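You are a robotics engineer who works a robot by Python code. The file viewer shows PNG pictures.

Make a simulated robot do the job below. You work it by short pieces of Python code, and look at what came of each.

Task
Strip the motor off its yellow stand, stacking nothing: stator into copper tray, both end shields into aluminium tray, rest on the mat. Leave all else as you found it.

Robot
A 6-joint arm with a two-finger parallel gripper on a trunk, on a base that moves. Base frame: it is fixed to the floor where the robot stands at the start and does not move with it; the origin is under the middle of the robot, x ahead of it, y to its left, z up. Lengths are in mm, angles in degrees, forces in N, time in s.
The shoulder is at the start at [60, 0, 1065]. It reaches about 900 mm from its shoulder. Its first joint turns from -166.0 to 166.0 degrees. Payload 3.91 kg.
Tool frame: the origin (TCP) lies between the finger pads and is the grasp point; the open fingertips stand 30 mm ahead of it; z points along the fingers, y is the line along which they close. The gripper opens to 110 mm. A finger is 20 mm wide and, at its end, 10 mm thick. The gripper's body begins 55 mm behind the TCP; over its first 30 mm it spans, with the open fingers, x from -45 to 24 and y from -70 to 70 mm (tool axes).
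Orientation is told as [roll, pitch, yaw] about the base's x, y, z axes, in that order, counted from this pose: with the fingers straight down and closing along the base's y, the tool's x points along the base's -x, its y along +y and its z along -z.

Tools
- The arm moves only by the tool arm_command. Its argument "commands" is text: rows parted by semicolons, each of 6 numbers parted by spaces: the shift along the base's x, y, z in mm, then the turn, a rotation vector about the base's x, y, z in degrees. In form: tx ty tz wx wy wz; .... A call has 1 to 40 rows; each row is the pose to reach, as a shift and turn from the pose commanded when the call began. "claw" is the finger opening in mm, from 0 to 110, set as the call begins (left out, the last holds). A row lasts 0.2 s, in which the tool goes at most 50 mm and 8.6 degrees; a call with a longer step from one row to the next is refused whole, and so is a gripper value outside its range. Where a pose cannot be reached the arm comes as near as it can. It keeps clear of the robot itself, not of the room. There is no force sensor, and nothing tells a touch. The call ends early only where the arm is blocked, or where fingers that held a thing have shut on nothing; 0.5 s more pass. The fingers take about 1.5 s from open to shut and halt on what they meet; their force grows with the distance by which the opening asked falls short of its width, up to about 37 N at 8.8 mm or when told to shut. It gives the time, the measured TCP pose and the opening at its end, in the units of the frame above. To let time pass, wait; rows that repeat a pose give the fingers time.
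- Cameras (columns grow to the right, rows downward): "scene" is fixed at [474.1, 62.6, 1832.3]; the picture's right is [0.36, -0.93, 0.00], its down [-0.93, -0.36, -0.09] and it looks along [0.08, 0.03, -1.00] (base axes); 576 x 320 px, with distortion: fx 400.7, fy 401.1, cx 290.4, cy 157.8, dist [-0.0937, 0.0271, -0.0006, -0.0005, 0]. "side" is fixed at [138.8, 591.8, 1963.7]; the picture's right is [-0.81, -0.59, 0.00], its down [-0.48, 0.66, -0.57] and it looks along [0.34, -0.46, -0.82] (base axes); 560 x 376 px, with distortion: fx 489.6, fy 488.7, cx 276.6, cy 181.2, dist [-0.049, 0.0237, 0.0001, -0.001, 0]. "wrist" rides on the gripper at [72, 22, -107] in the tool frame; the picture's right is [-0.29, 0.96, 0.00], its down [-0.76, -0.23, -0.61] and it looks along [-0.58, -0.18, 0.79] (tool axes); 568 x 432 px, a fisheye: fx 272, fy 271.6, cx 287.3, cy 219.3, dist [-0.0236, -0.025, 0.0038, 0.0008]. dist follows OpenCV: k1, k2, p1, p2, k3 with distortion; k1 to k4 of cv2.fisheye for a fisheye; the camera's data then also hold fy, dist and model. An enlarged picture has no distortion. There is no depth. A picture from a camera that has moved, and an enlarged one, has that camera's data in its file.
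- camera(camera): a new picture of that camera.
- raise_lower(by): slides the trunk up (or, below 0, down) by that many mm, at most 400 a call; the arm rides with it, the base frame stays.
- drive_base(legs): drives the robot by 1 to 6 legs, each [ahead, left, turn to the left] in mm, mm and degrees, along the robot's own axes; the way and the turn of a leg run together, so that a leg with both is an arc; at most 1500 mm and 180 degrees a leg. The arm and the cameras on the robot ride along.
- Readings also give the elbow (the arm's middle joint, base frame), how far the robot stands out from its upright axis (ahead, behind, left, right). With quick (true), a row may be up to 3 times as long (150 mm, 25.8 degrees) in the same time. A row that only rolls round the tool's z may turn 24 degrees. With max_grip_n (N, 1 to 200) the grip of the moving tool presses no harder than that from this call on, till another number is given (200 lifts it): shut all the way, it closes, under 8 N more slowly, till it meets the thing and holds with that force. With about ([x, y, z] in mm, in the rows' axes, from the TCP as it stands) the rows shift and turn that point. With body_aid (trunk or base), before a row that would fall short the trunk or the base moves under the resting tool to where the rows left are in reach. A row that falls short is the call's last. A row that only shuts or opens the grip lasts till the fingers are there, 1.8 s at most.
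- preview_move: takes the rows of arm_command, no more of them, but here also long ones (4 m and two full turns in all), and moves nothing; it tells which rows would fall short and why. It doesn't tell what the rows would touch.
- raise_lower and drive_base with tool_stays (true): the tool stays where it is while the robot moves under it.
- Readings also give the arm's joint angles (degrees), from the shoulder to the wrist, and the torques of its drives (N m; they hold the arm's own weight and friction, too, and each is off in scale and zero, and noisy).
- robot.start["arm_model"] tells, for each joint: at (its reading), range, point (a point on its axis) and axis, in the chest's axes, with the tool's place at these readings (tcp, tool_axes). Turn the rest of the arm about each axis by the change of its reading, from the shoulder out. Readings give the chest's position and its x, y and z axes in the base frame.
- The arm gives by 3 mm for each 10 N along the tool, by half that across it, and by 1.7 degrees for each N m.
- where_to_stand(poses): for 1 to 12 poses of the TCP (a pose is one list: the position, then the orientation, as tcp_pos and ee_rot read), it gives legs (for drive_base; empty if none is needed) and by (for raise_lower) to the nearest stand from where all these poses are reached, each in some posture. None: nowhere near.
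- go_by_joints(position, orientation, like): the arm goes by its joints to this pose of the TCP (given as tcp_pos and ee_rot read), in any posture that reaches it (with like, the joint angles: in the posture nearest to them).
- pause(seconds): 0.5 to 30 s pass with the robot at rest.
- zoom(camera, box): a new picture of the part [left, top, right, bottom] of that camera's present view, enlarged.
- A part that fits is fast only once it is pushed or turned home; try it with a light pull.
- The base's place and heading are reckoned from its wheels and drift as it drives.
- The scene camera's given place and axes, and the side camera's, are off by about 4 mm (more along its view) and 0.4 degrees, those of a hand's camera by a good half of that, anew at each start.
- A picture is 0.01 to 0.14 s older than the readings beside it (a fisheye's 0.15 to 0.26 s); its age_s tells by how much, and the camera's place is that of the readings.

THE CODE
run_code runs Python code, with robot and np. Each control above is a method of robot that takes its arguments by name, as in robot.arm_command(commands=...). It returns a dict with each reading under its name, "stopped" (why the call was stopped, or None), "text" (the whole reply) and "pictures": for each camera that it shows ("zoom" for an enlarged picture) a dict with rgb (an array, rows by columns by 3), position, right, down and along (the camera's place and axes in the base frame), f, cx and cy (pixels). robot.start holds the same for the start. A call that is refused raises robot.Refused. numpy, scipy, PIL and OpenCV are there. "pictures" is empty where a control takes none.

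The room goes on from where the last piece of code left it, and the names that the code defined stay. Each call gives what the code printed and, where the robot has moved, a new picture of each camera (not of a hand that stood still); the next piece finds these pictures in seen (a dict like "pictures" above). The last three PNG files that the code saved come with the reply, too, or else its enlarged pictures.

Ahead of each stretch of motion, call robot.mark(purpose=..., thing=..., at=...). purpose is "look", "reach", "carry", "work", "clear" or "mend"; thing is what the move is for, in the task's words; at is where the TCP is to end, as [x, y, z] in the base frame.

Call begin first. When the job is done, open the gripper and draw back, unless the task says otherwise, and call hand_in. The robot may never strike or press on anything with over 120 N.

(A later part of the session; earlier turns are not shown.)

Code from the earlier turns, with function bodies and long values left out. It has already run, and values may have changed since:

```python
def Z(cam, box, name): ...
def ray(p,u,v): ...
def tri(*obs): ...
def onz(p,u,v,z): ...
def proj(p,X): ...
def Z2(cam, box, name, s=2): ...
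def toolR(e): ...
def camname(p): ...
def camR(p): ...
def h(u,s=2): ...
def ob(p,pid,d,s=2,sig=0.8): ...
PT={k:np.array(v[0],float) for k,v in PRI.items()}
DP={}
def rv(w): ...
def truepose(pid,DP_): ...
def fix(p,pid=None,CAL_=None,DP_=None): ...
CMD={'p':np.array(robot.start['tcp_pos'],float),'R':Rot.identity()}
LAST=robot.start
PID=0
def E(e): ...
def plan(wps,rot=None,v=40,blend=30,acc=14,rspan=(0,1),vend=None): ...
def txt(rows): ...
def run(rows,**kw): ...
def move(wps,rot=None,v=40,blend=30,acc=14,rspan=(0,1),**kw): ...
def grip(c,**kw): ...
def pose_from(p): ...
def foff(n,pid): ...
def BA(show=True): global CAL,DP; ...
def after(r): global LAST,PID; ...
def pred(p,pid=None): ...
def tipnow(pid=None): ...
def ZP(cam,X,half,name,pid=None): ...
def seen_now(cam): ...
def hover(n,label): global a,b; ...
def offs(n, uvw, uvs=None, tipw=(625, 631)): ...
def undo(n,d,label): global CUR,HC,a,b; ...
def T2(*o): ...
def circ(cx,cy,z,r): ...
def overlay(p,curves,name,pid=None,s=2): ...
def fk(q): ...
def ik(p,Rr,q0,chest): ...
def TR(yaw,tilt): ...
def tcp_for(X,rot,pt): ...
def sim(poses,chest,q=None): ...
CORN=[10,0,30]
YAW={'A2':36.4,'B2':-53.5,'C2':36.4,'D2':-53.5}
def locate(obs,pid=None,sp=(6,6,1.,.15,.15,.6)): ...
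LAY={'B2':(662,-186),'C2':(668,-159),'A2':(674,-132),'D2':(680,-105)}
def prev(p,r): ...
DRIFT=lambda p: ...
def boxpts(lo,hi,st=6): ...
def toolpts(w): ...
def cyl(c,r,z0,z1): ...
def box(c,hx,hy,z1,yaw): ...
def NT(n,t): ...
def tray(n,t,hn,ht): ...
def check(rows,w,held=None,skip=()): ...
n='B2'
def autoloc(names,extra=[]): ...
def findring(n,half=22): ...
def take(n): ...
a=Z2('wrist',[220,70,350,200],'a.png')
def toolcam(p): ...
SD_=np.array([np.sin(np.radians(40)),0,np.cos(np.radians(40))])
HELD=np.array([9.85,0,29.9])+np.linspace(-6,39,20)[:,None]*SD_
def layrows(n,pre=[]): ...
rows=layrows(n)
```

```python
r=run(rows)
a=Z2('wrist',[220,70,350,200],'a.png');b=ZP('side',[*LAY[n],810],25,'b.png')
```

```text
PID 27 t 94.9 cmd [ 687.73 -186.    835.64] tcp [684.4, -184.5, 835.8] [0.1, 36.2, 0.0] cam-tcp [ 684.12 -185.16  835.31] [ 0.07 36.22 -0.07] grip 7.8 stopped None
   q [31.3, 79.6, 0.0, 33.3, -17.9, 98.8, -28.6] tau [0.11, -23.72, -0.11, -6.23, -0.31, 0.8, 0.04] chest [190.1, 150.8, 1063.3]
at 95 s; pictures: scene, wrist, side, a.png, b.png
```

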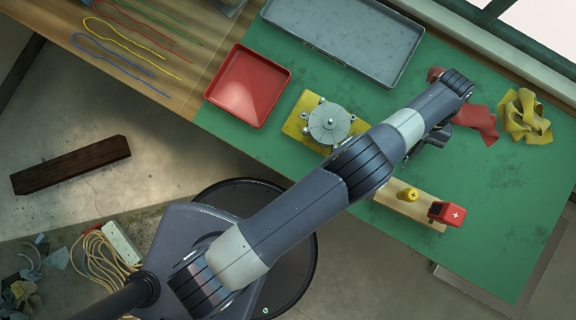

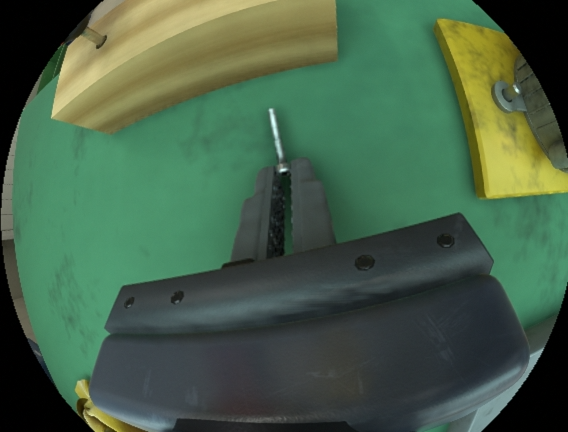

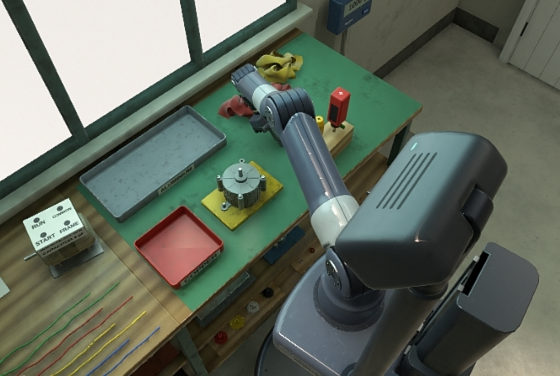

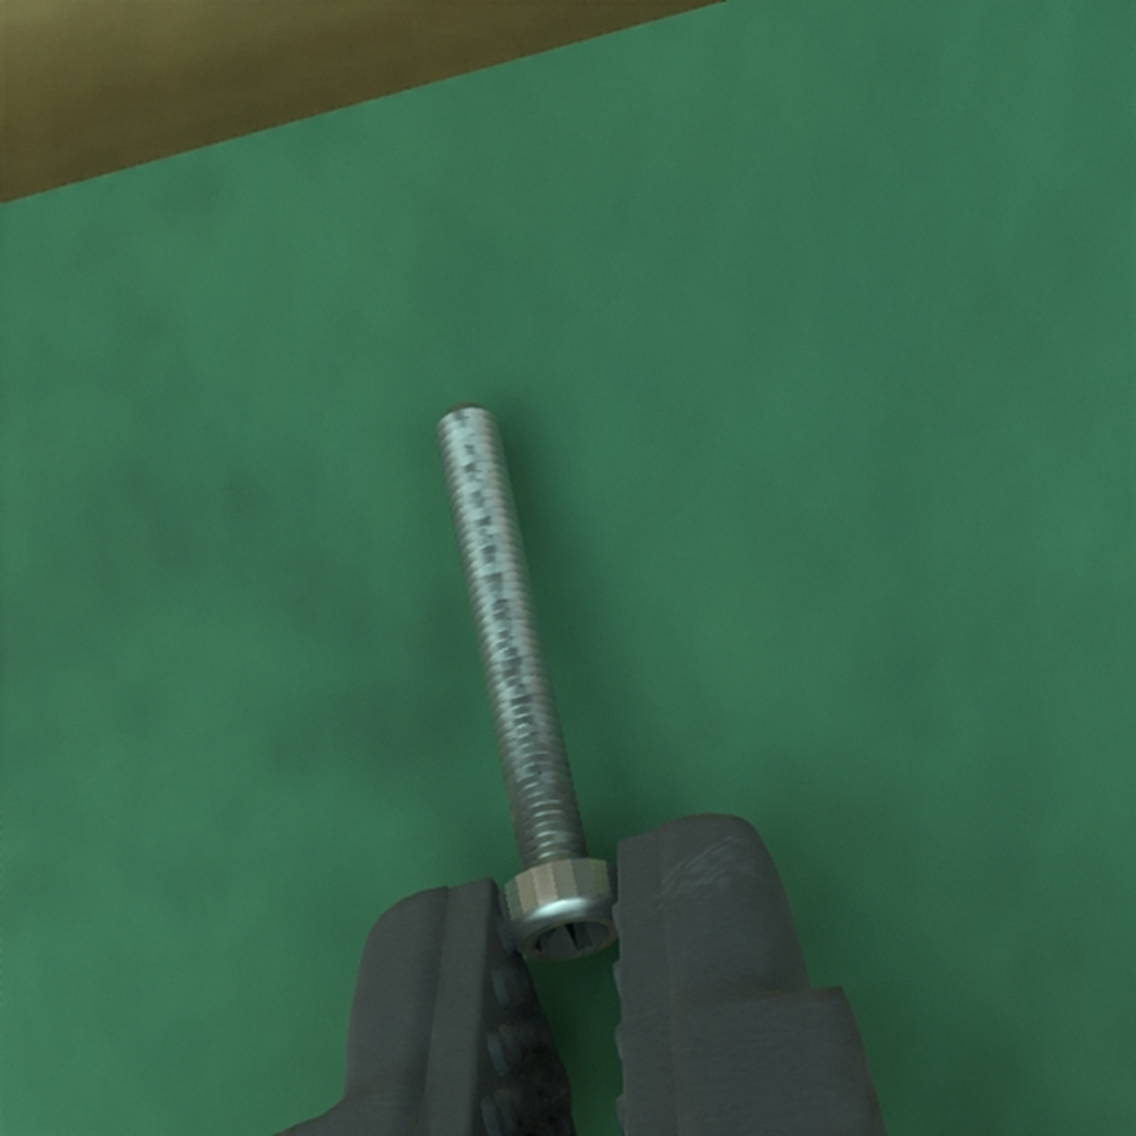

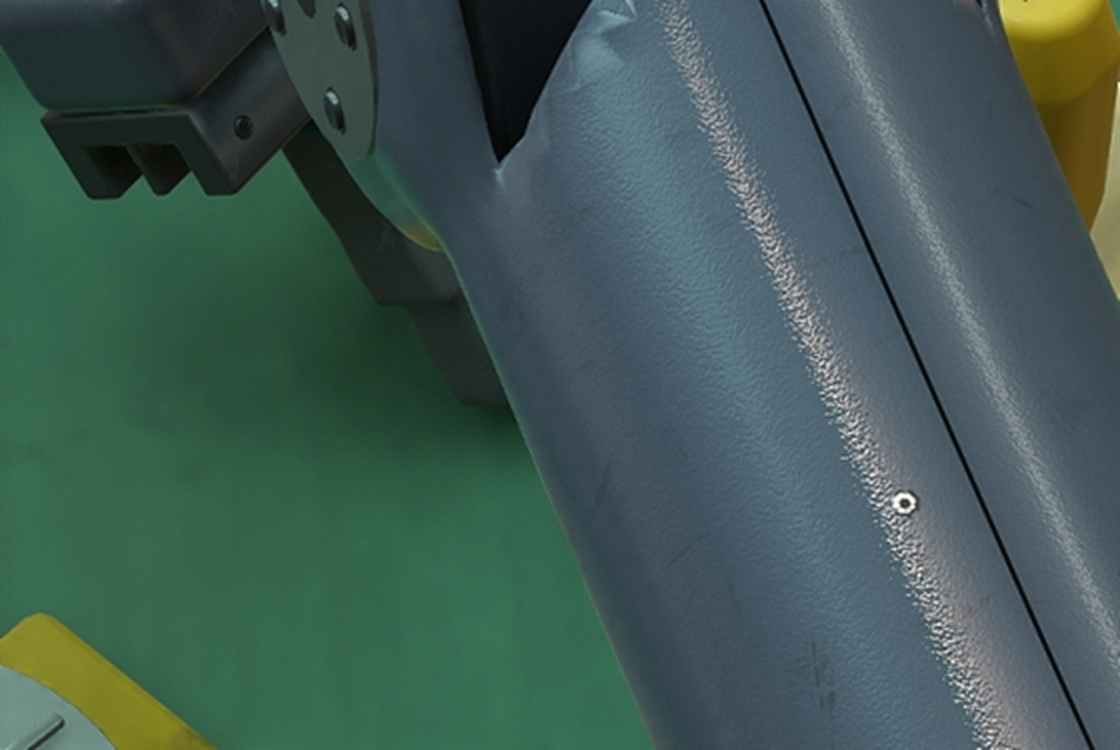

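```python
robot.mark(purpose='clear',thing='first screw',at=(CMD['p']+[0,0,60]).tolist())
r=grip(18)
a=Z2('wrist',[220,70,350,200],'a.png')
def torows(n):
    rot=TR(YAW[n],40);hv=tcp_for([*PT[n][:2],903],rot,CORN)
    return plan([CMD['p']+[10,15,115],hv+[0,0,38],hv],rot,rspan=(0.08,.92),blend=35,acc=10),hv
n='C2';rows,hv=torows(n);check(rows,18)
```

```text
PID 28 t 95.4 cmd [ 687.73 -186.    835.64] tcp [684.1, -184.1, 835.9] [0.1, 36.3, 0.4] cam-tcp [ 683.74 -184.73  835.4 ] [ 0.12 36.3   0.48] grip 18.0 stopped None
   q [31.2, 79.4, 0.0, 33.7, -18.1, 98.5, -29.0] tau [0.29, -24.2, -0.13, -6.04, -0.35, 0.72, 0.01] chest [190.1, 150.8, 1063.4]
16 rows; near: {('fingers', 'mat'): (2.5, 0), ('fingers', 'motor'): (12.4, 16), ('fingers', 'earC2'): (12.2, 16)}
at 95 s; pictures: scene, wrist, side, a.png
```

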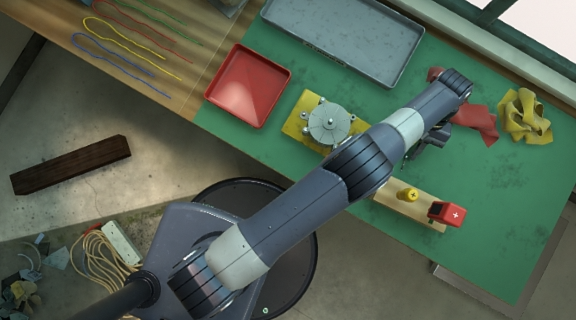

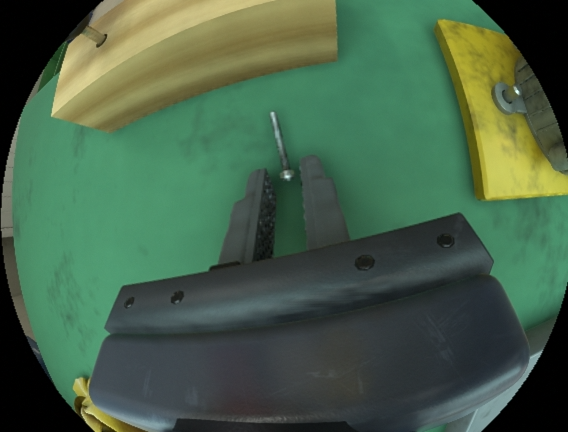

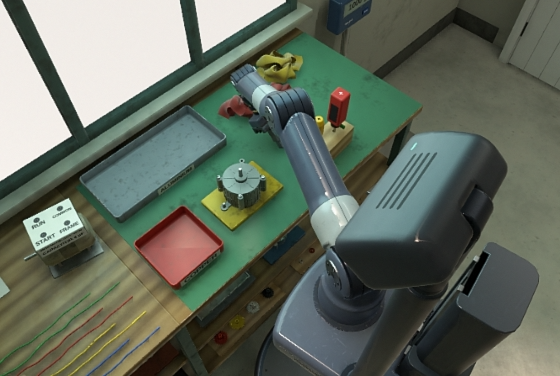

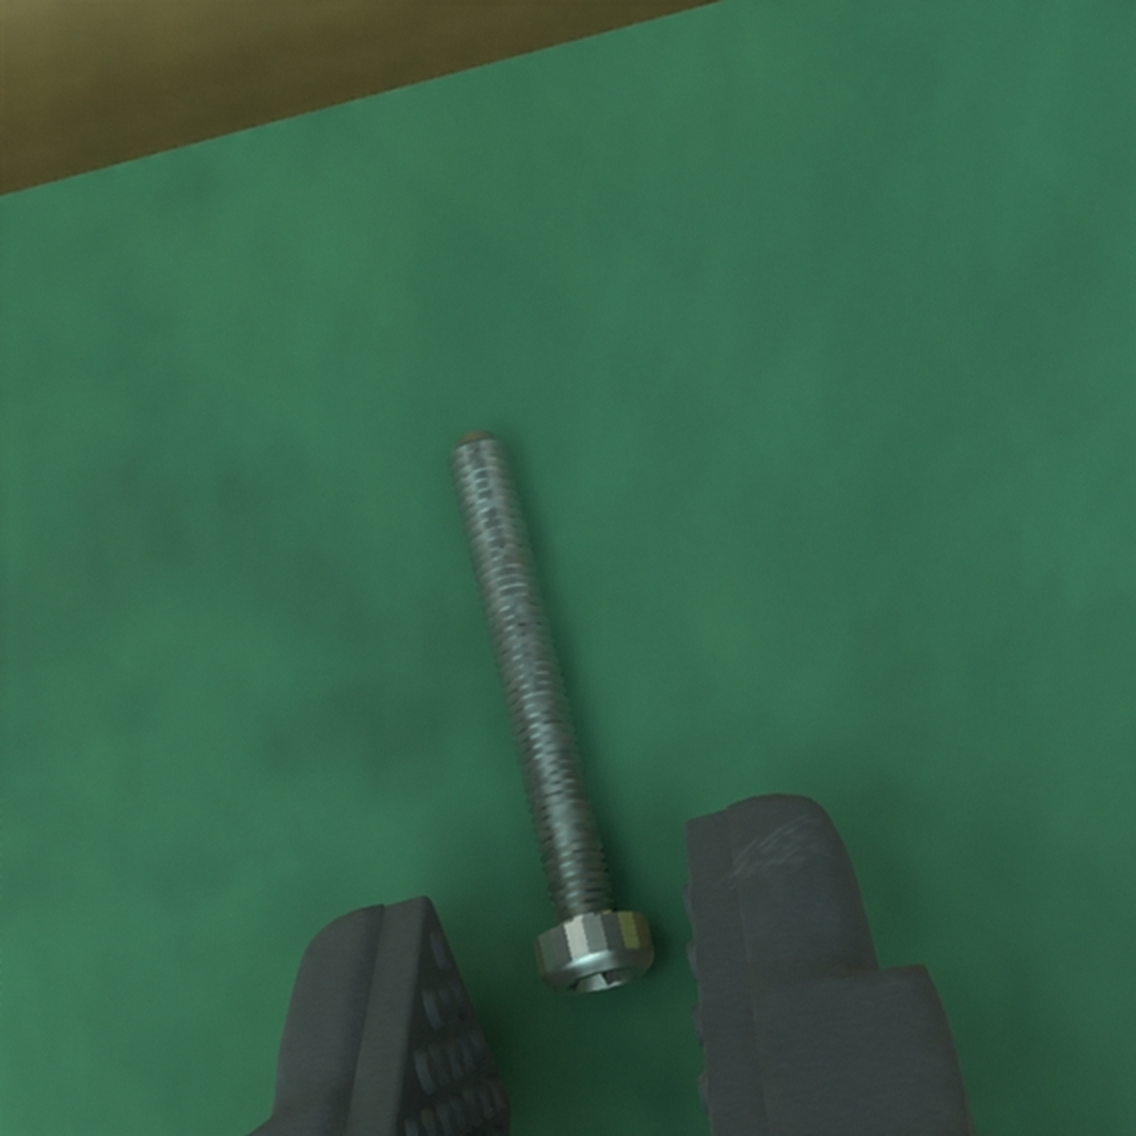

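```python
robot.mark(purpose='reach',thing='second loose screw',at=(hv-[0,0,10.4]).tolist())
r=run(rows);after(robot.pause(seconds=.5))
DRIFT=lambda p:np.array([3.2,-0.8,0.3,0,0,-0.1])
a=Z2('wrist',[245,115,335,205],'b.png')
t,R=autoloc(['C2','D2'])
print('corner - head',t+R@CORN-PT[n],'head in tool',R.T@(PT[n]-t));pred(a)
c=ZP('scene',PT[n],25,'c.png');pred(c)
```

```text
PID 29 t 99.6 cmd [602.73  -7.72 932.41] tcp [600.4, -6.0, 933.6] [-0.3, -39.6, 36.8] cam-tcp [600.03  -6.31 932.53] [ -0.25 -39.61  36.71] grip 18.0 stopped None
   q [43.8, 33.4, 0.0, 112.3, 61.6, 45.6, -129.4] tau [0.01, -12.58, -0.03, -3.86, 0.39, 0.5, -0.01] chest [188.8, 151.1, 1063.6]
PID 30 t 100.1 cmd [602.73  -7.72 932.41] tcp [600.4, -6.0, 933.7] [-0.3, -39.6, 36.8] cam-tcp [600.03  -6.29 932.63] [ -0.25 -39.6   36.72] grip 18.0 stopped None
   q [43.8, 33.4, 0.0, 112.3, 61.5, 45.6, -129.3] tau [0.38, -13.0, -0.04, -3.53, 0.37, 0.55, 0.01] chest [188.8, 151.1, 1063.7]
d [ 3.04 -1.05 -1.09 -0.01  0.01 -0.23] rms 0.16281356191400312 true [603.07  -7.35 931.54] [ -0.26 -39.6   36.49] true-cmd [ 0.34  0.38 -0.87] [-0.4   0.21 -0.07]
corner - head [0.24 0.16 3.11] head in tool [12.21  0.03 32.22]
{'T_fr1': (281, 697), 'T_fr2': (409, 1027), 'T_fl1': (683, 583), 'T_fl2': (788, 934), 'A': (815, 1132), 'C': (451, 496), 'T_tip': (547, 22), 'C2': (464, 573)}
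{'T_fr1': (629, 313), 'T_fr2': (614, 225), 'T_fl1': (527, 340), 'T_fl2': (511, 252), 'T_s1': (535, 529), 'T_s2': (544, 581), 'C': (574, 335), 'D': (181, 112), 'C2': (576, 330), 'D2': (183, 106), 'pin2': (766, 245)}
at 100 s; pictures: scene, wrist, side, b.png, a.png, c.png
```

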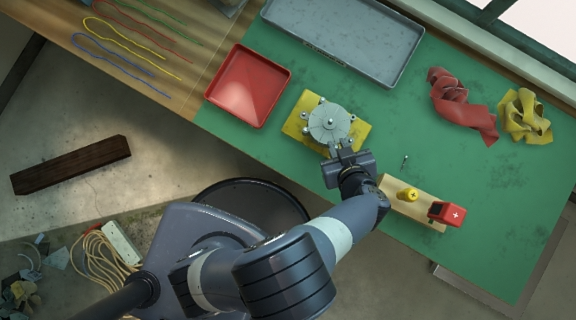

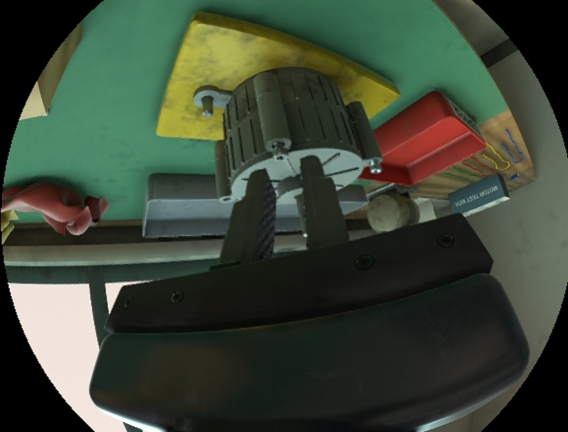

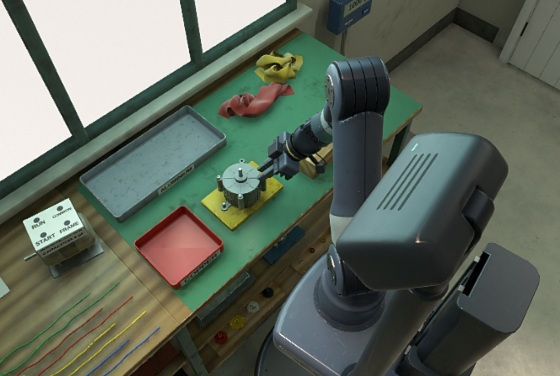

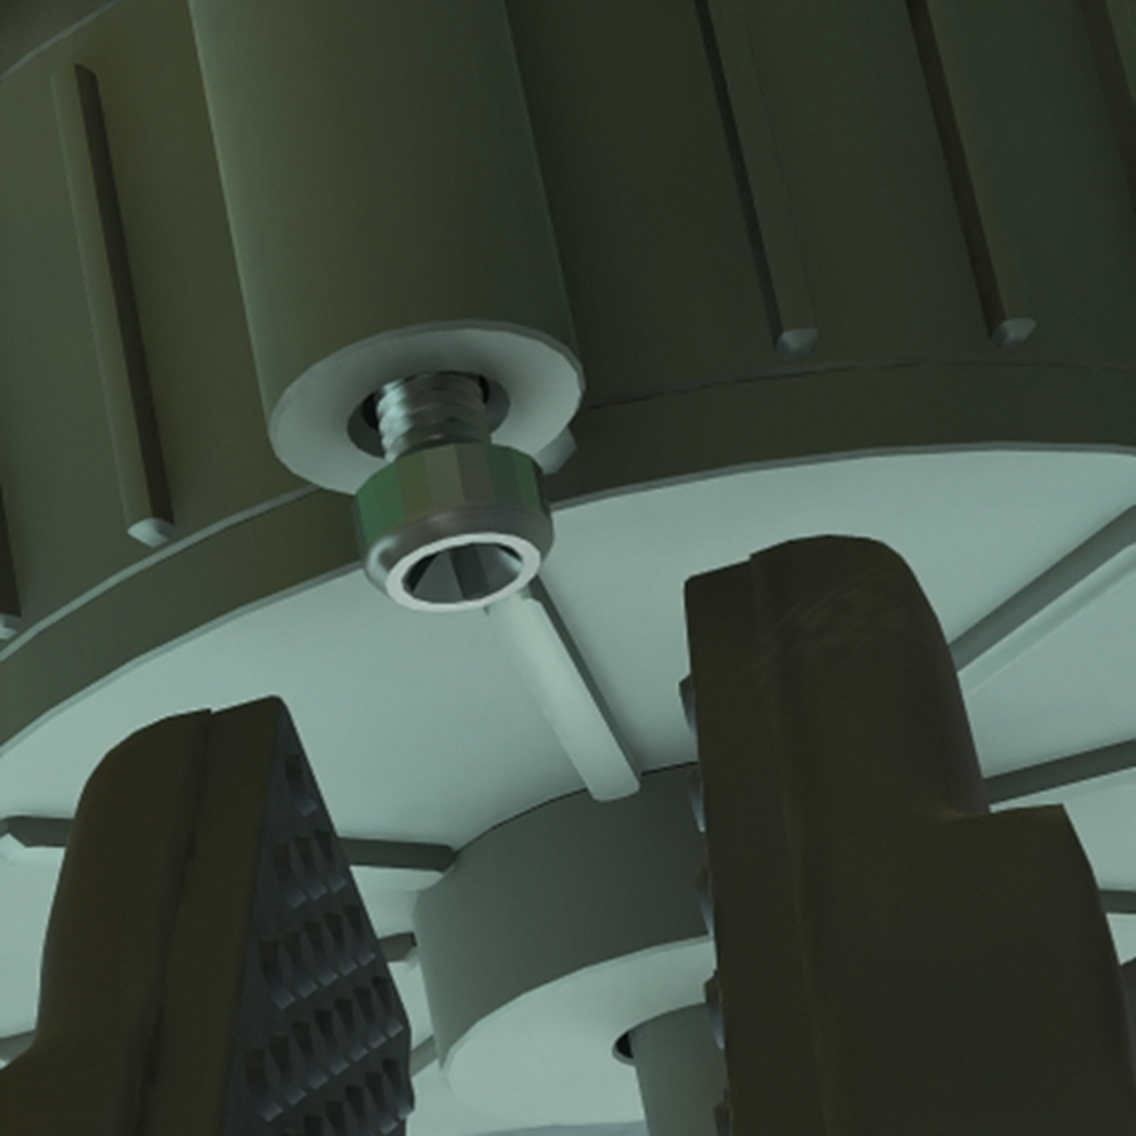

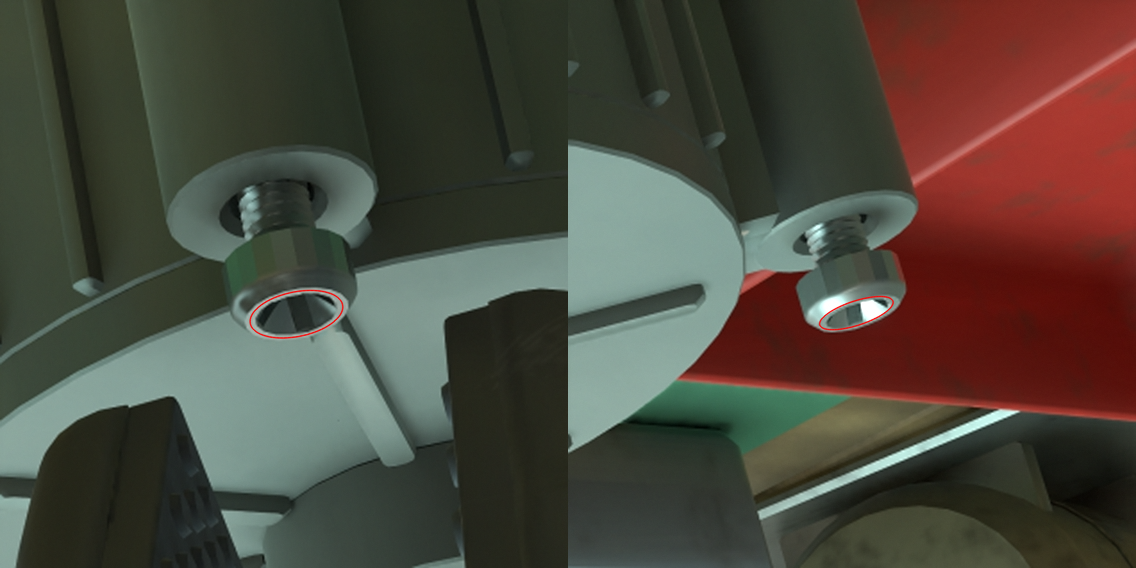

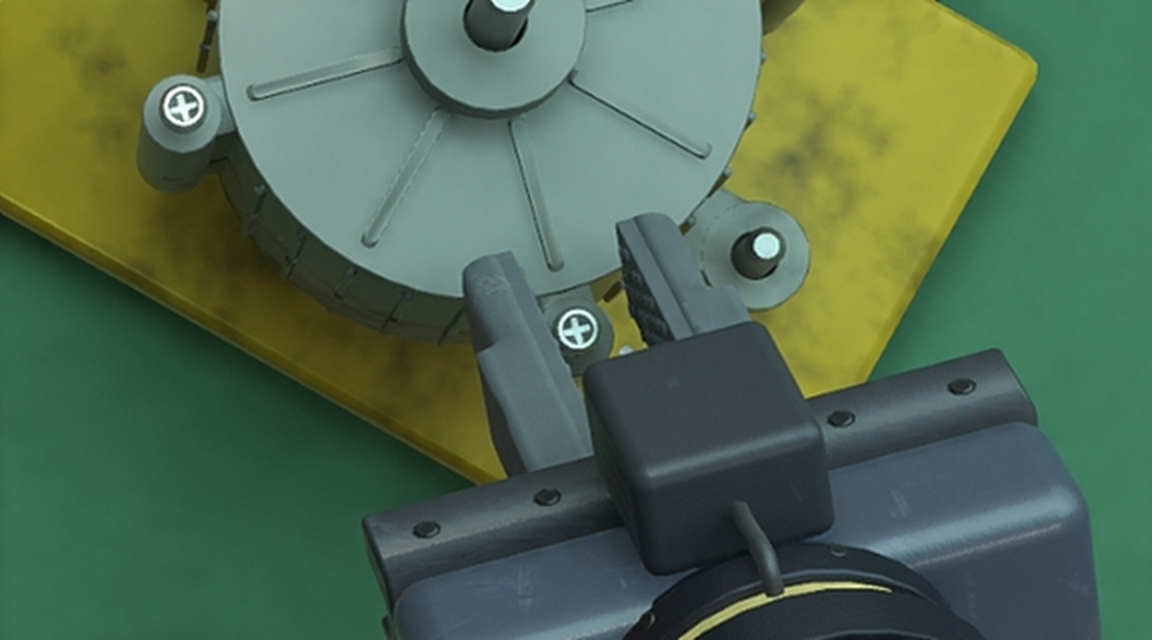

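```python
def pull(n,label):
    global a
    take(n)
    a=Z2('wrist',[245,115,335,205],'a.png',1)
    if not 6.5<LAST['grip_width']<10: print('BAD GRIP');return
    robot.mark(purpose='carry',thing='%s screw to the mat'%label,at=tcp_for([*LAY[n],817],TR(0,-36),CORN).tolist())
    move(CMD['p']+[0,0,50],v=12,acc=5)
    a=Z2('wrist',[220,70,350,200],'b.png',1)
pull(n,'second')
rot=TR(0,-36);tg=tcp_for([*LAY[n],817],rot,CORN)
rows=plan([tg+[0,25,110],tg],rot,blend=40,acc=10,rspan=(0.0,.9));check(rows,8,HELD)
```

```text
go [-0.22 -0.27 -9.68]
PID 31 t 101.0 cmd [602.51  -7.99 922.73] tcp [600.4, -7.2, 921.5] [-0.3, -39.6, 36.8] cam-tcp [601.07  -7.21 921.55] [ -0.21 -39.67  36.66] grip 18.0 stopped None
   q [43.9, 35.0, 0.0, 112.3, 62.9, 44.8, -131.5] tau [0.45, -12.78, -0.06, -3.66, 0.43, 0.49, -0.03] chest [188.8, 151.1, 1063.7]
PID 32 t 101.9 cmd [602.51  -7.99 922.73] tcp [600.0, -7.5, 921.7] [-0.2, -39.6, 36.8] cam-tcp [600.63  -7.51 921.74] [ -0.15 -39.62  36.63] grip 8.5 stopped None
   q [44.0, 35.0, 0.0, 112.3, 62.8, 44.9, -131.4] tau [0.27, -13.43, -0.05, -3.98, 0.44, 0.57, 0.02] chest [188.7, 151.1, 1063.6]
PID 33 t 103.6 cmd [602.51  -7.99 972.73] tcp [599.2, -6.5, 971.9] [-0.3, -39.6, 36.8] cam-tcp [600.42  -7.   973.05] [ -0.29 -39.65  36.79] grip 8.1 stopped None
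   q [43.9, 27.2, 0.0, 111.3, 55.7, 49.4, -121.0] tau [0.41, -11.6, -0.11, -4.65, 0.43, 0.5, 0.01] chest [188.7, 151.2, 1063.7]
15 rows; near: {('held', 'motor'): (13.4, 0), ('held', 'earC2'): (11.6, 17), ('fingers', 'mat'): (2.2, 15), ('held', 'mat'): (4.6, 15)}
at 104 s; pictures: scene, wrist, side, a.png, b.png
```

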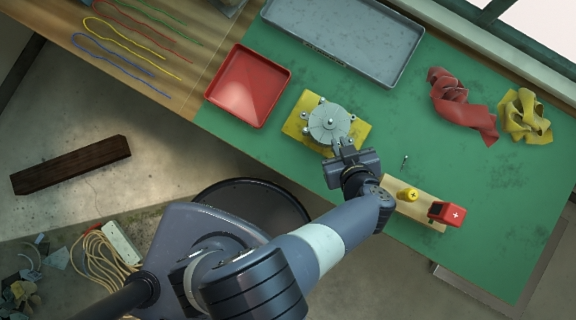

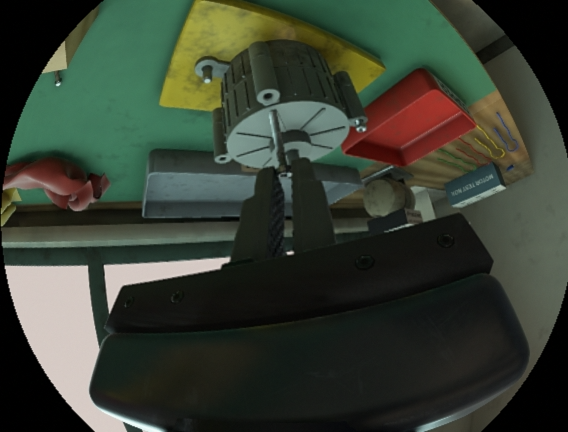

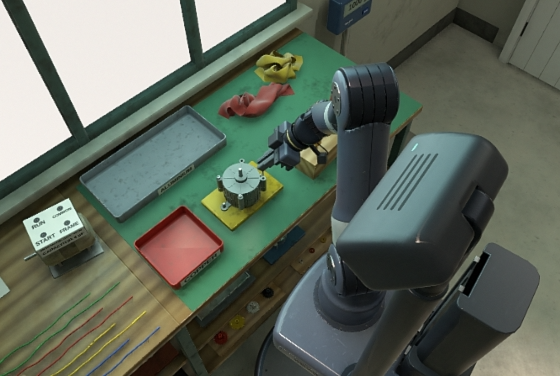

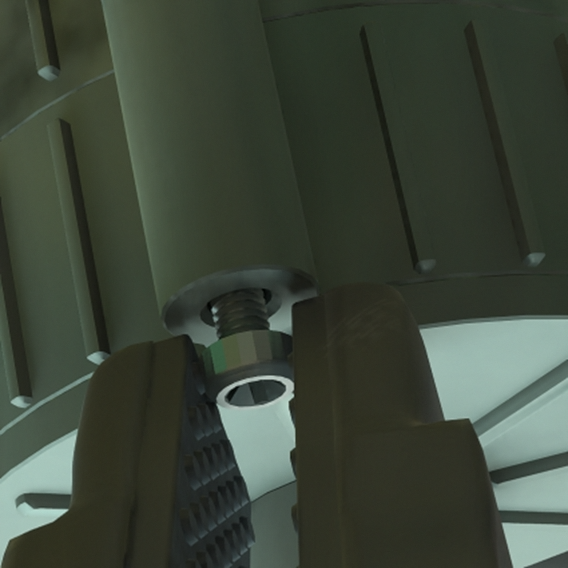

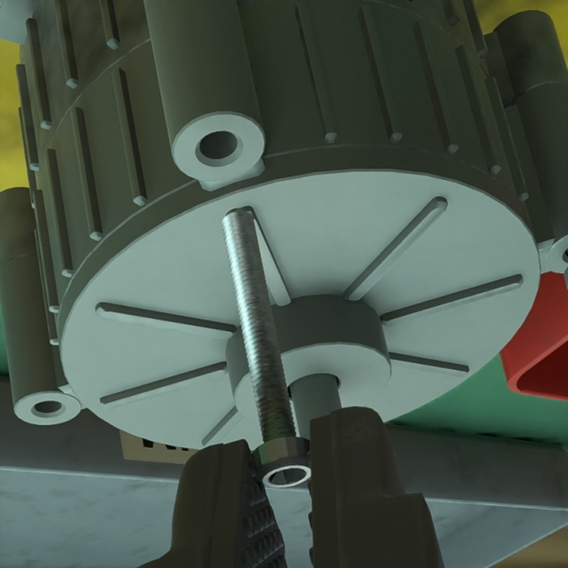

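```python
def take(n):
    t,R=truepose(PID,DP);d=PT[n]+[0,0,-5.8]-(t+R@[9.85,0.1,29.9])
    print('go',d)
    move([CMD['p']+[d[0],d[1],-4],CMD['p']+d],v=7,acc=5,blend=2)
    grip(0,max_grip_n=15)
r=run(rows)
robot.mark(purpose='clear',thing='second screw',at=(CMD['p']+[0,0,60]).tolist())
r=grip(18)
n='A2'
rot=TR(YAW[n],40);hv=tcp_for([*PT[n][:2],903],rot,CORN)
rows=plan([CMD['p']+[15,15,125],hv+[12,-10,45],hv],rot,rspan=(0.08,.92),blend=35,acc=10);check(rows,18)
```

```text
PID 34 t 107.7 cmd [ 693.73 -159.    835.39] tcp [691.4, -158.8, 835.2] [0.2, 36.3, 0.3] cam-tcp [ 691.71 -158.88  834.29] [ 0.19 36.23  0.28] grip 8.1 stopped None
   q [29.0, 78.1, 0.0, 36.7, -16.7, 97.6, -26.3] tau [0.35, -23.78, -0.07, -5.58, -0.33, 0.67, -0.01] chest [188.9, 150.0, 1063.7]
PID 35 t 108.3 cmd [ 693.73 -159.    835.39] tcp [691.0, -158.5, 835.2] [0.2, 36.4, 0.3] cam-tcp [ 691.34 -158.61  834.38] [ 0.22 36.3   0.3 ] grip 17.9 stopped None
   q [28.9, 78.0, 0.0, 36.8, -16.7, 97.7, -26.3] tau [0.34, -23.77, -0.02, -5.91, -0.32, 0.74, 0.01] chest [188.9, 149.9, 1063.7]
16 rows; near: {('fingers', 'mat'): (2.2, 0), ('fingers', 'motor'): (12.5, 16), ('fingers', 'shaft'): (22.5, 16), ('fingers', 'earA2'): (12.2, 16), ('body', 'shaft'): (24.2, 16)}
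at 108 s; pictures: scene, wrist, side
```

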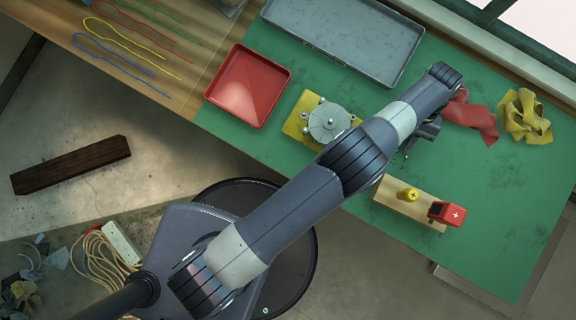

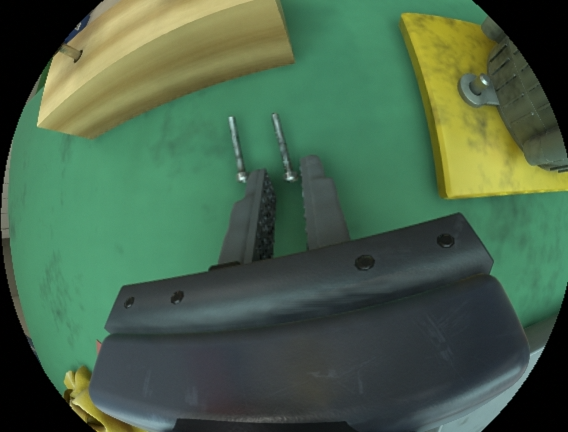

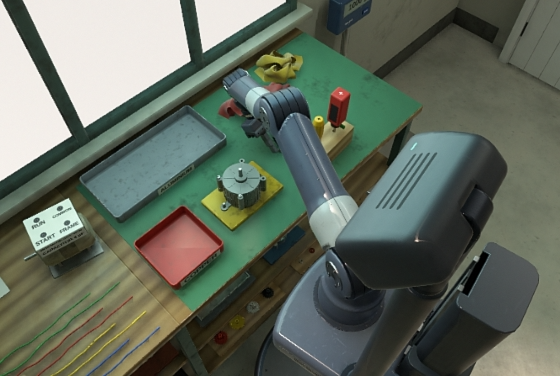

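```python
robot.mark(purpose='reach',thing='third loose screw',at=(hv-[0,0,10]).tolist())
r=run(rows);after(robot.pause(seconds=.5))
a=Z2('wrist',[245,115,335,205],'b.png')
t,R=autoloc(['A2','D2'])
print('corner - head',t+R@CORN-PT[n],'head in tool',R.T@(PT[n]-t));pred(a)
c=ZP('scene',PT[n],25,'c.png');pred(c)
```

```text
PID 36 t 111.9 cmd [698.45  62.64 932.41] tcp [695.4, 64.0, 933.6] [-0.4, -39.6, 36.7] cam-tcp [695.58  63.08 932.91] [ -0.24 -39.59  36.65] grip 17.9 stopped None
   q [25.9, 36.9, 0.0, 104.9, 67.1, 37.6, -117.3] tau [-0.08, -14.12, -0.03, -4.53, 0.32, 0.35, 0.06] chest [188.4, 150.4, 1063.7]
PID 37 t 112.4 cmd [698.45  62.64 932.41] tcp [695.5, 64.1, 933.7] [-0.4, -39.6, 36.7] cam-tcp [695.64  63.12 933.06] [ -0.2  -39.57  36.64] grip 17.9 stopped None
   q [25.8, 36.9, 0.0, 104.9, 67.0, 37.7, -117.2] tau [0.24, -14.65, -0.1, -4.36, 0.32, 0.42, 0.04] chest [188.4, 150.4, 1063.7]
d [ 3.4  -0.11 -1.34  0.    0.04 -0.13] rms 0.1764055154977456 true [699.04  63.   931.71] [ -0.17 -39.54  36.49] true-cmd [ 0.59  0.37 -0.7 ] [-0.37  0.3  -0.02]
corner - head [0.44 0.17 3.29] head in tool [12.44  0.13 32.24]
{'T_fr1': (282, 697), 'T_fr2': (410, 1027), 'T_fl1': (682, 583), 'T_fl2': (787, 934), 'A': (454, 491), 'shaft': (146, 834), 'T_tip': (547, 22), 'A2': (464, 567)}
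{'T_fr1': (635, 315), 'T_fr2': (619, 222), 'T_fl1': (535, 341), 'T_fl2': (518, 248), 'T_s1': (530, 476), 'T_s2': (541, 532), 'A': (582, 341), 'B': (972, 560), 'pin1': (345, 520), 'shaft': (687, 604), 'A2': (584, 335), 'B2': (975, 554)}
at 112 s; pictures: scene, wrist, side, b.png, a.png, c.png
```

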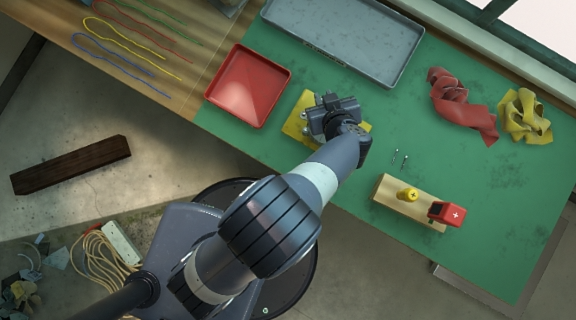

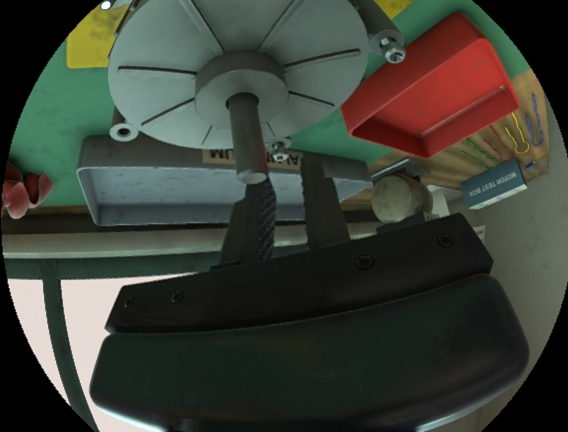

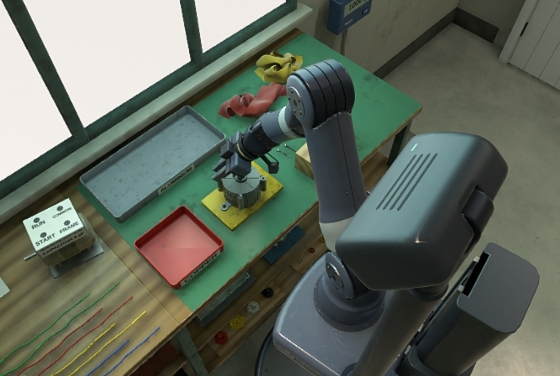

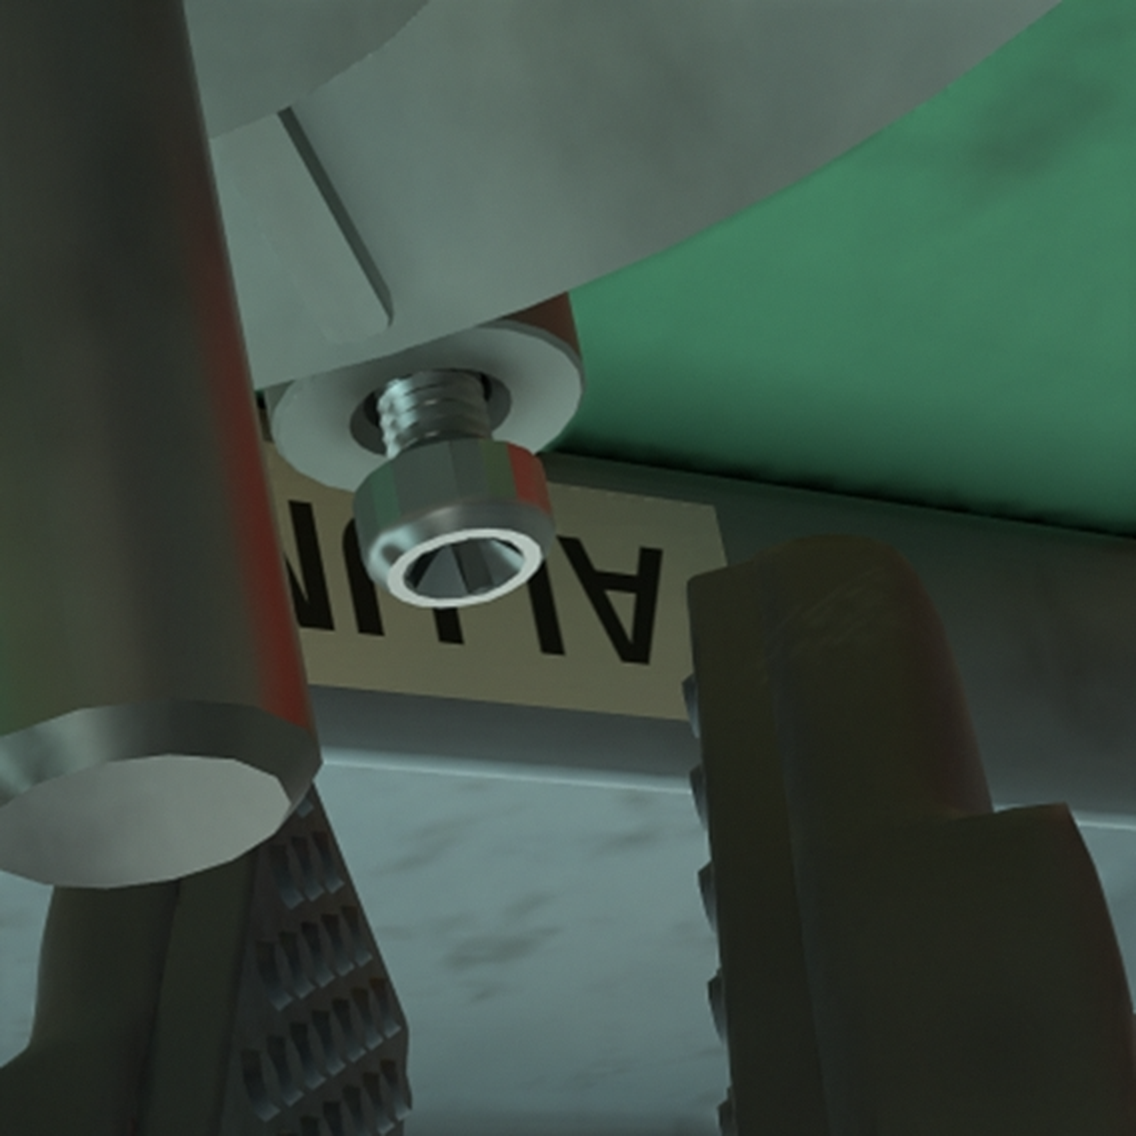

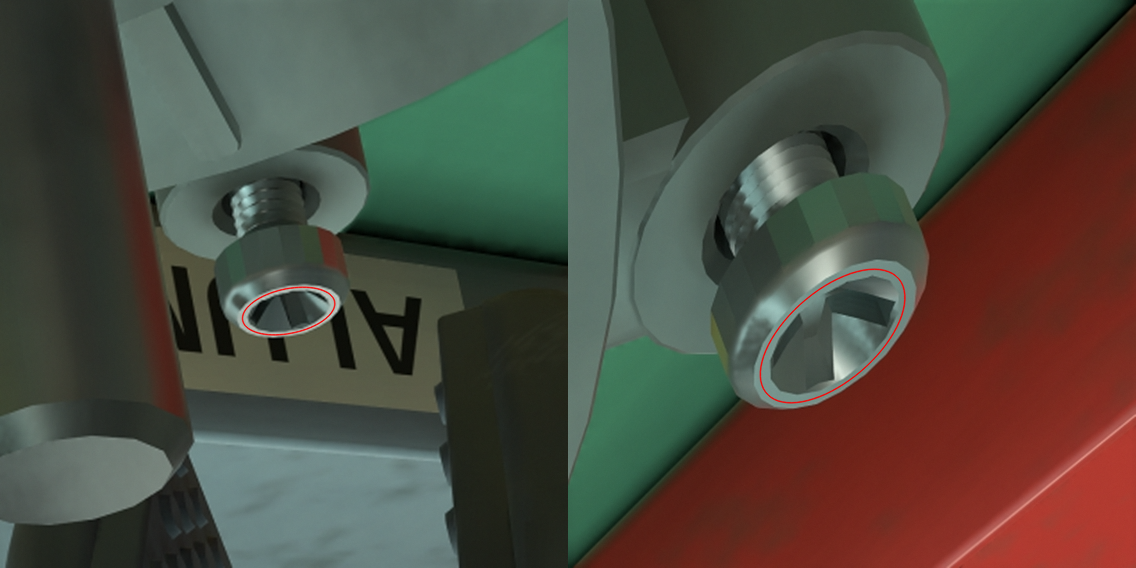

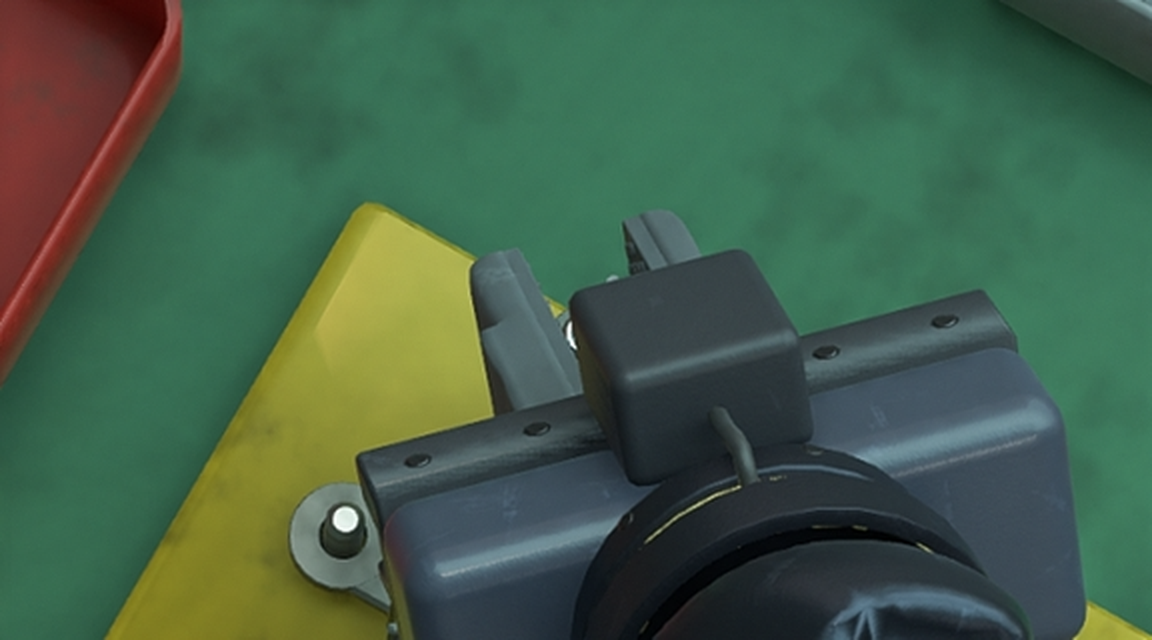

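```python
pull(n,'third')
rot=TR(0,-36);tg=tcp_for([*LAY[n],817],rot,CORN)
rows=plan([[728,-15,972],tg+[5,10,95],tg],rot,blend=45,acc=10,rspan=(0.0,.9));check(rows,8,HELD)
```

```text
go [-0.42 -0.29 -9.26]
PID 38 t 113.5 cmd [698.03  62.35 923.15] tcp [694.9, 63.1, 923.9] [-0.4, -39.6, 36.7] cam-tcp [695.3   63.36 924.59] [ -0.2  -39.55  36.56] grip 17.9 stopped None
   q [26.0, 38.3, 0.0, 105.0, 68.7, 37.2, -119.5] tau [0.19, -14.59, -0.03, -4.18, 0.33, 0.4, 0.04] chest [188.4, 150.4, 1063.7]
PID 39 t 115.4 cmd [698.03  62.35 923.15] tcp [694.9, 63.2, 923.7] [-0.3, -40.1, 36.7] cam-tcp [695.89  64.76 923.68] [ -0.35 -40.08  36.79] grip 8.0 stopped None
   q [26.1, 38.4, 0.0, 105.1, 69.5, 37.4, -120.4] tau [1.5, -14.13, -0.03, -4.71, 0.27, -0.16, 0.03] chest [187.5, 150.6, 1065.0]
PID 40 t 117.0 cmd [698.03  62.35 973.15] tcp [695.2, 63.1, 973.5] [-0.4, -40.0, 36.8] cam-tcp [695.93  60.96 974.11] [ -0.38 -40.08  36.67] grip 8.0 stopped None
   q [26.2, 31.3, 0.0, 104.1, 60.4, 40.8, -108.8] tau [0.24, -13.17, -0.09, -5.06, 0.38, 0.36, 0.03] chest [187.6, 150.4, 1065.0]
15 rows; near: {('held', 'motor'): (9.7, 19), ('held', 'earA2'): (13.6, 1), ('held', 'earB2'): (10.4, 5), ('fingers', 'mat'): (2.2, 15), ('held', 'mat'): (4.6, 15)}
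at 117 s; pictures: scene, wrist, side, a.png, b.png
```

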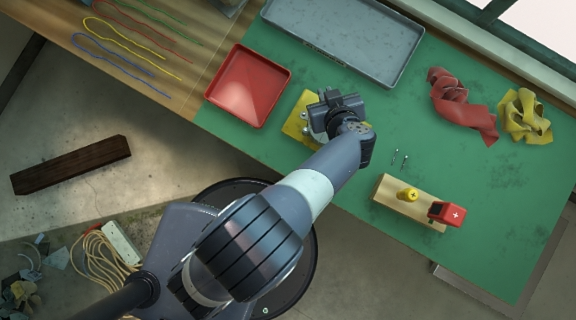

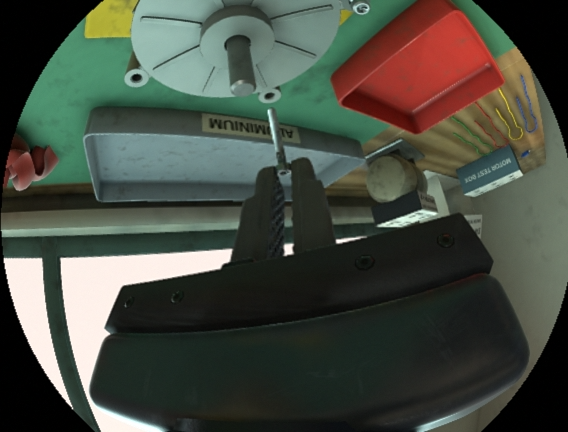

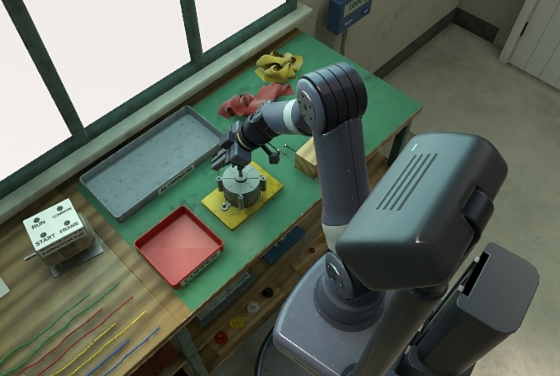

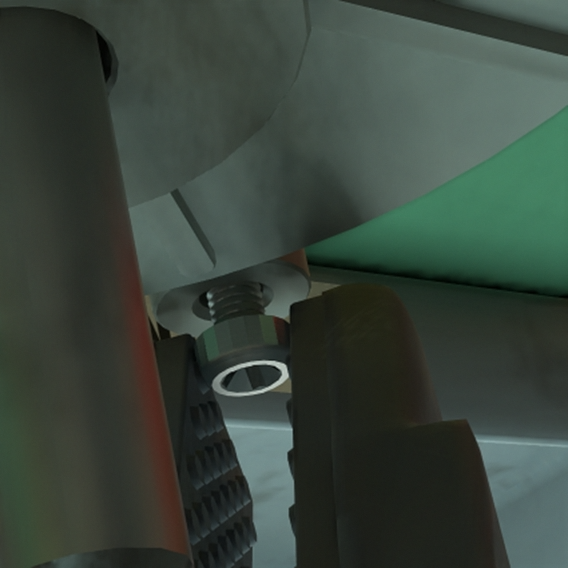

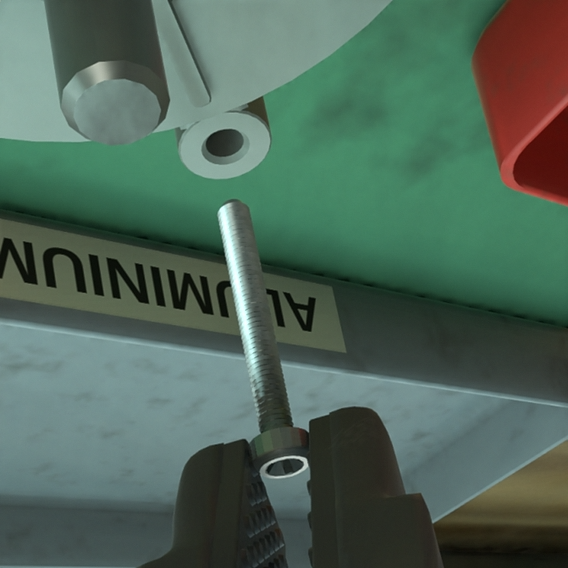

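```python
rows=plan([[732,-15,978],tg+[5,10,95],tg],rot,blend=45,acc=10,rspan=(0.0,.9))
r=run(rows)
robot.mark(purpose='clear',thing='third screw',at=(CMD['p']+[0,0,60]).tolist())
r=grip(18)
n='D2'
rot=TR(YAW[n],40);hv=tcp_for([*PT[n][:2],903],rot,CORN)
rows=plan([CMD['p']+[0,10,135],[622,15,985],hv+[0,0,36],hv],rot,rspan=(0.08,.92),blend=40,acc=10);check(rows,18)
```

```text
PID 41 t 120.3 cmd [ 699.73 -132.    835.39] tcp [696.7, -131.4, 834.3] [0.2, 36.3, 0.4] cam-tcp [ 696.14 -133.05  834.37] [ 0.26 36.35  0.37] grip 8.0 stopped None
   q [26.6, 76.8, 0.0, 39.5, -15.3, 96.7, -23.9] tau [0.45, -23.04, -0.11, -5.96, -0.32, 0.64, -0.03] chest [188.8, 150.0, 1065.1]
PID 42 t 121.1 cmd [ 699.73 -132.    835.39] tcp [696.6, -131.1, 834.3] [0.2, 36.3, 0.4] cam-tcp [ 695.93 -132.82  834.36] [ 0.27 36.41  0.38] grip 18.0 stopped None
   q [26.6, 76.8, 0.0, 39.6, -15.3, 96.7, -23.9] tau [0.26, -23.73, -0.13, -5.57, -0.31, 0.73, -0.02] chest [188.8, 150.0, 1065.1]
17 rows; near: {('fingers', 'mat'): (2.2, 0), ('fingers', 'shaft'): (20.5, 12), ('fingers', 'motor'): (12.4, 17), ('fingers', 'earD2'): (12.2, 17)}
at 121 s; pictures: scene, wrist, side
```

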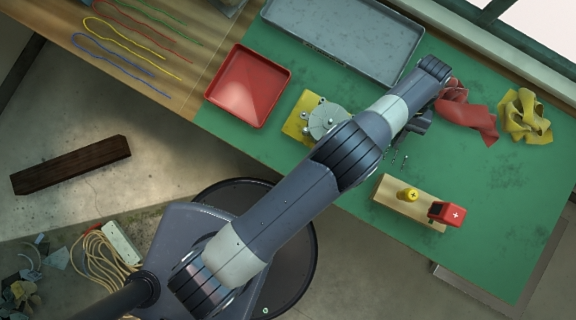

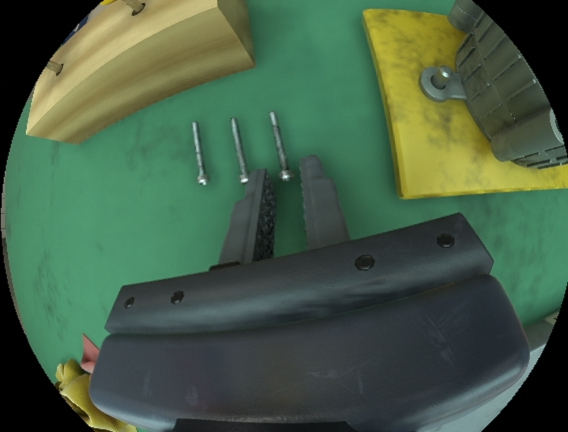

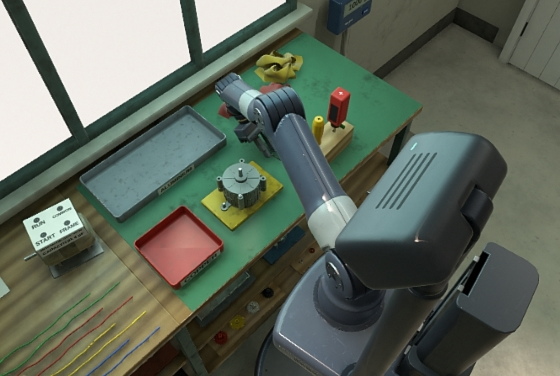

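```python
print(robot.preview_move(commands=txt(rows))['text'])
robot.mark(purpose='reach',thing='fourth loose screw',at=(hv-[0,0,10]).tolist())
r=run(rows);after(robot.pause(seconds=.5))
a=Z2('wrist',[245,115,335,205],'b.png')
t,R=autoloc(['D2'])
print('corner - head',t+R@CORN-PT[n],'head in tool',R.T@(PT[n]-t));pred(a)
c=ZP('scene',PT[n],25,'c.png');pred(c)
```

```text
every row is in reach
PID 43 t 124.7 cmd [617.72  91.25 932.41] tcp [613.5, 93.1, 932.7] [-0.3, -39.7, -53.0] cam-tcp [614.41  92.98 931.94] [ -0.39 -39.73 -52.99] grip 18.0 stopped None
   q [-8.9, 29.3, 0.0, 121.0, -77.3, 35.7, 130.4] tau [0.75, -11.9, -0.11, -3.07, -0.35, 0.46, -0.02] chest [187.4, 151.7, 1064.5]
PID 44 t 125.2 cmd [617.72  91.25 932.41] tcp [613.3, 92.9, 932.9] [-0.4, -39.7, -53.1] cam-tcp [614.24  92.87 932.14] [ -0.36 -39.68 -53.04] grip 18.0 stopped None
   q [-8.9, 29.2, 0.0, 121.0, -77.2, 35.6, 130.2] tau [0.31, -11.73, -0.03, -3.33, -0.3, 0.55, -0.03] chest [187.3, 151.7, 1064.5]
d [ 2.85  0.33  0.05  0.    0.   -0.1 ] rms 0.02305051276788494 true [617.09  93.19 932.19] [ -0.36 -39.68 -53.14] true-cmd [-0.63  1.95 -0.22] [0.09 0.41 0.13]
corner - head [-0.82  2.01  3.8 ] head in tool [10.81 -0.52 34.27]
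{'T_fr1': (281, 697), 'T_fr2': (410, 1027), 'T_fl1': (683, 583), 'T_fl2': (788, 934), 'B': (801, 1135), 'D': (440, 513), 'T_tip': (547, 22), 'D2': (462, 584), 'pin2': (118, 632)}
{'T_fr1': (583, 370), 'T_fr2': (665, 339), 'T_fl1': (555, 270), 'T_fl2': (637, 236), 'T_s1': (331, 168), 'T_s2': (283, 189), 'C': (971, 552), 'D': (578, 329), 'pin1': (562, 123), 'shaft': (906, 208), 'T_tip': (1025, 274), 'C2': (974, 547), 'D2': (580, 324)}
at 125 s; pictures: scene, wrist, side, b.png, a.png, c.png
```

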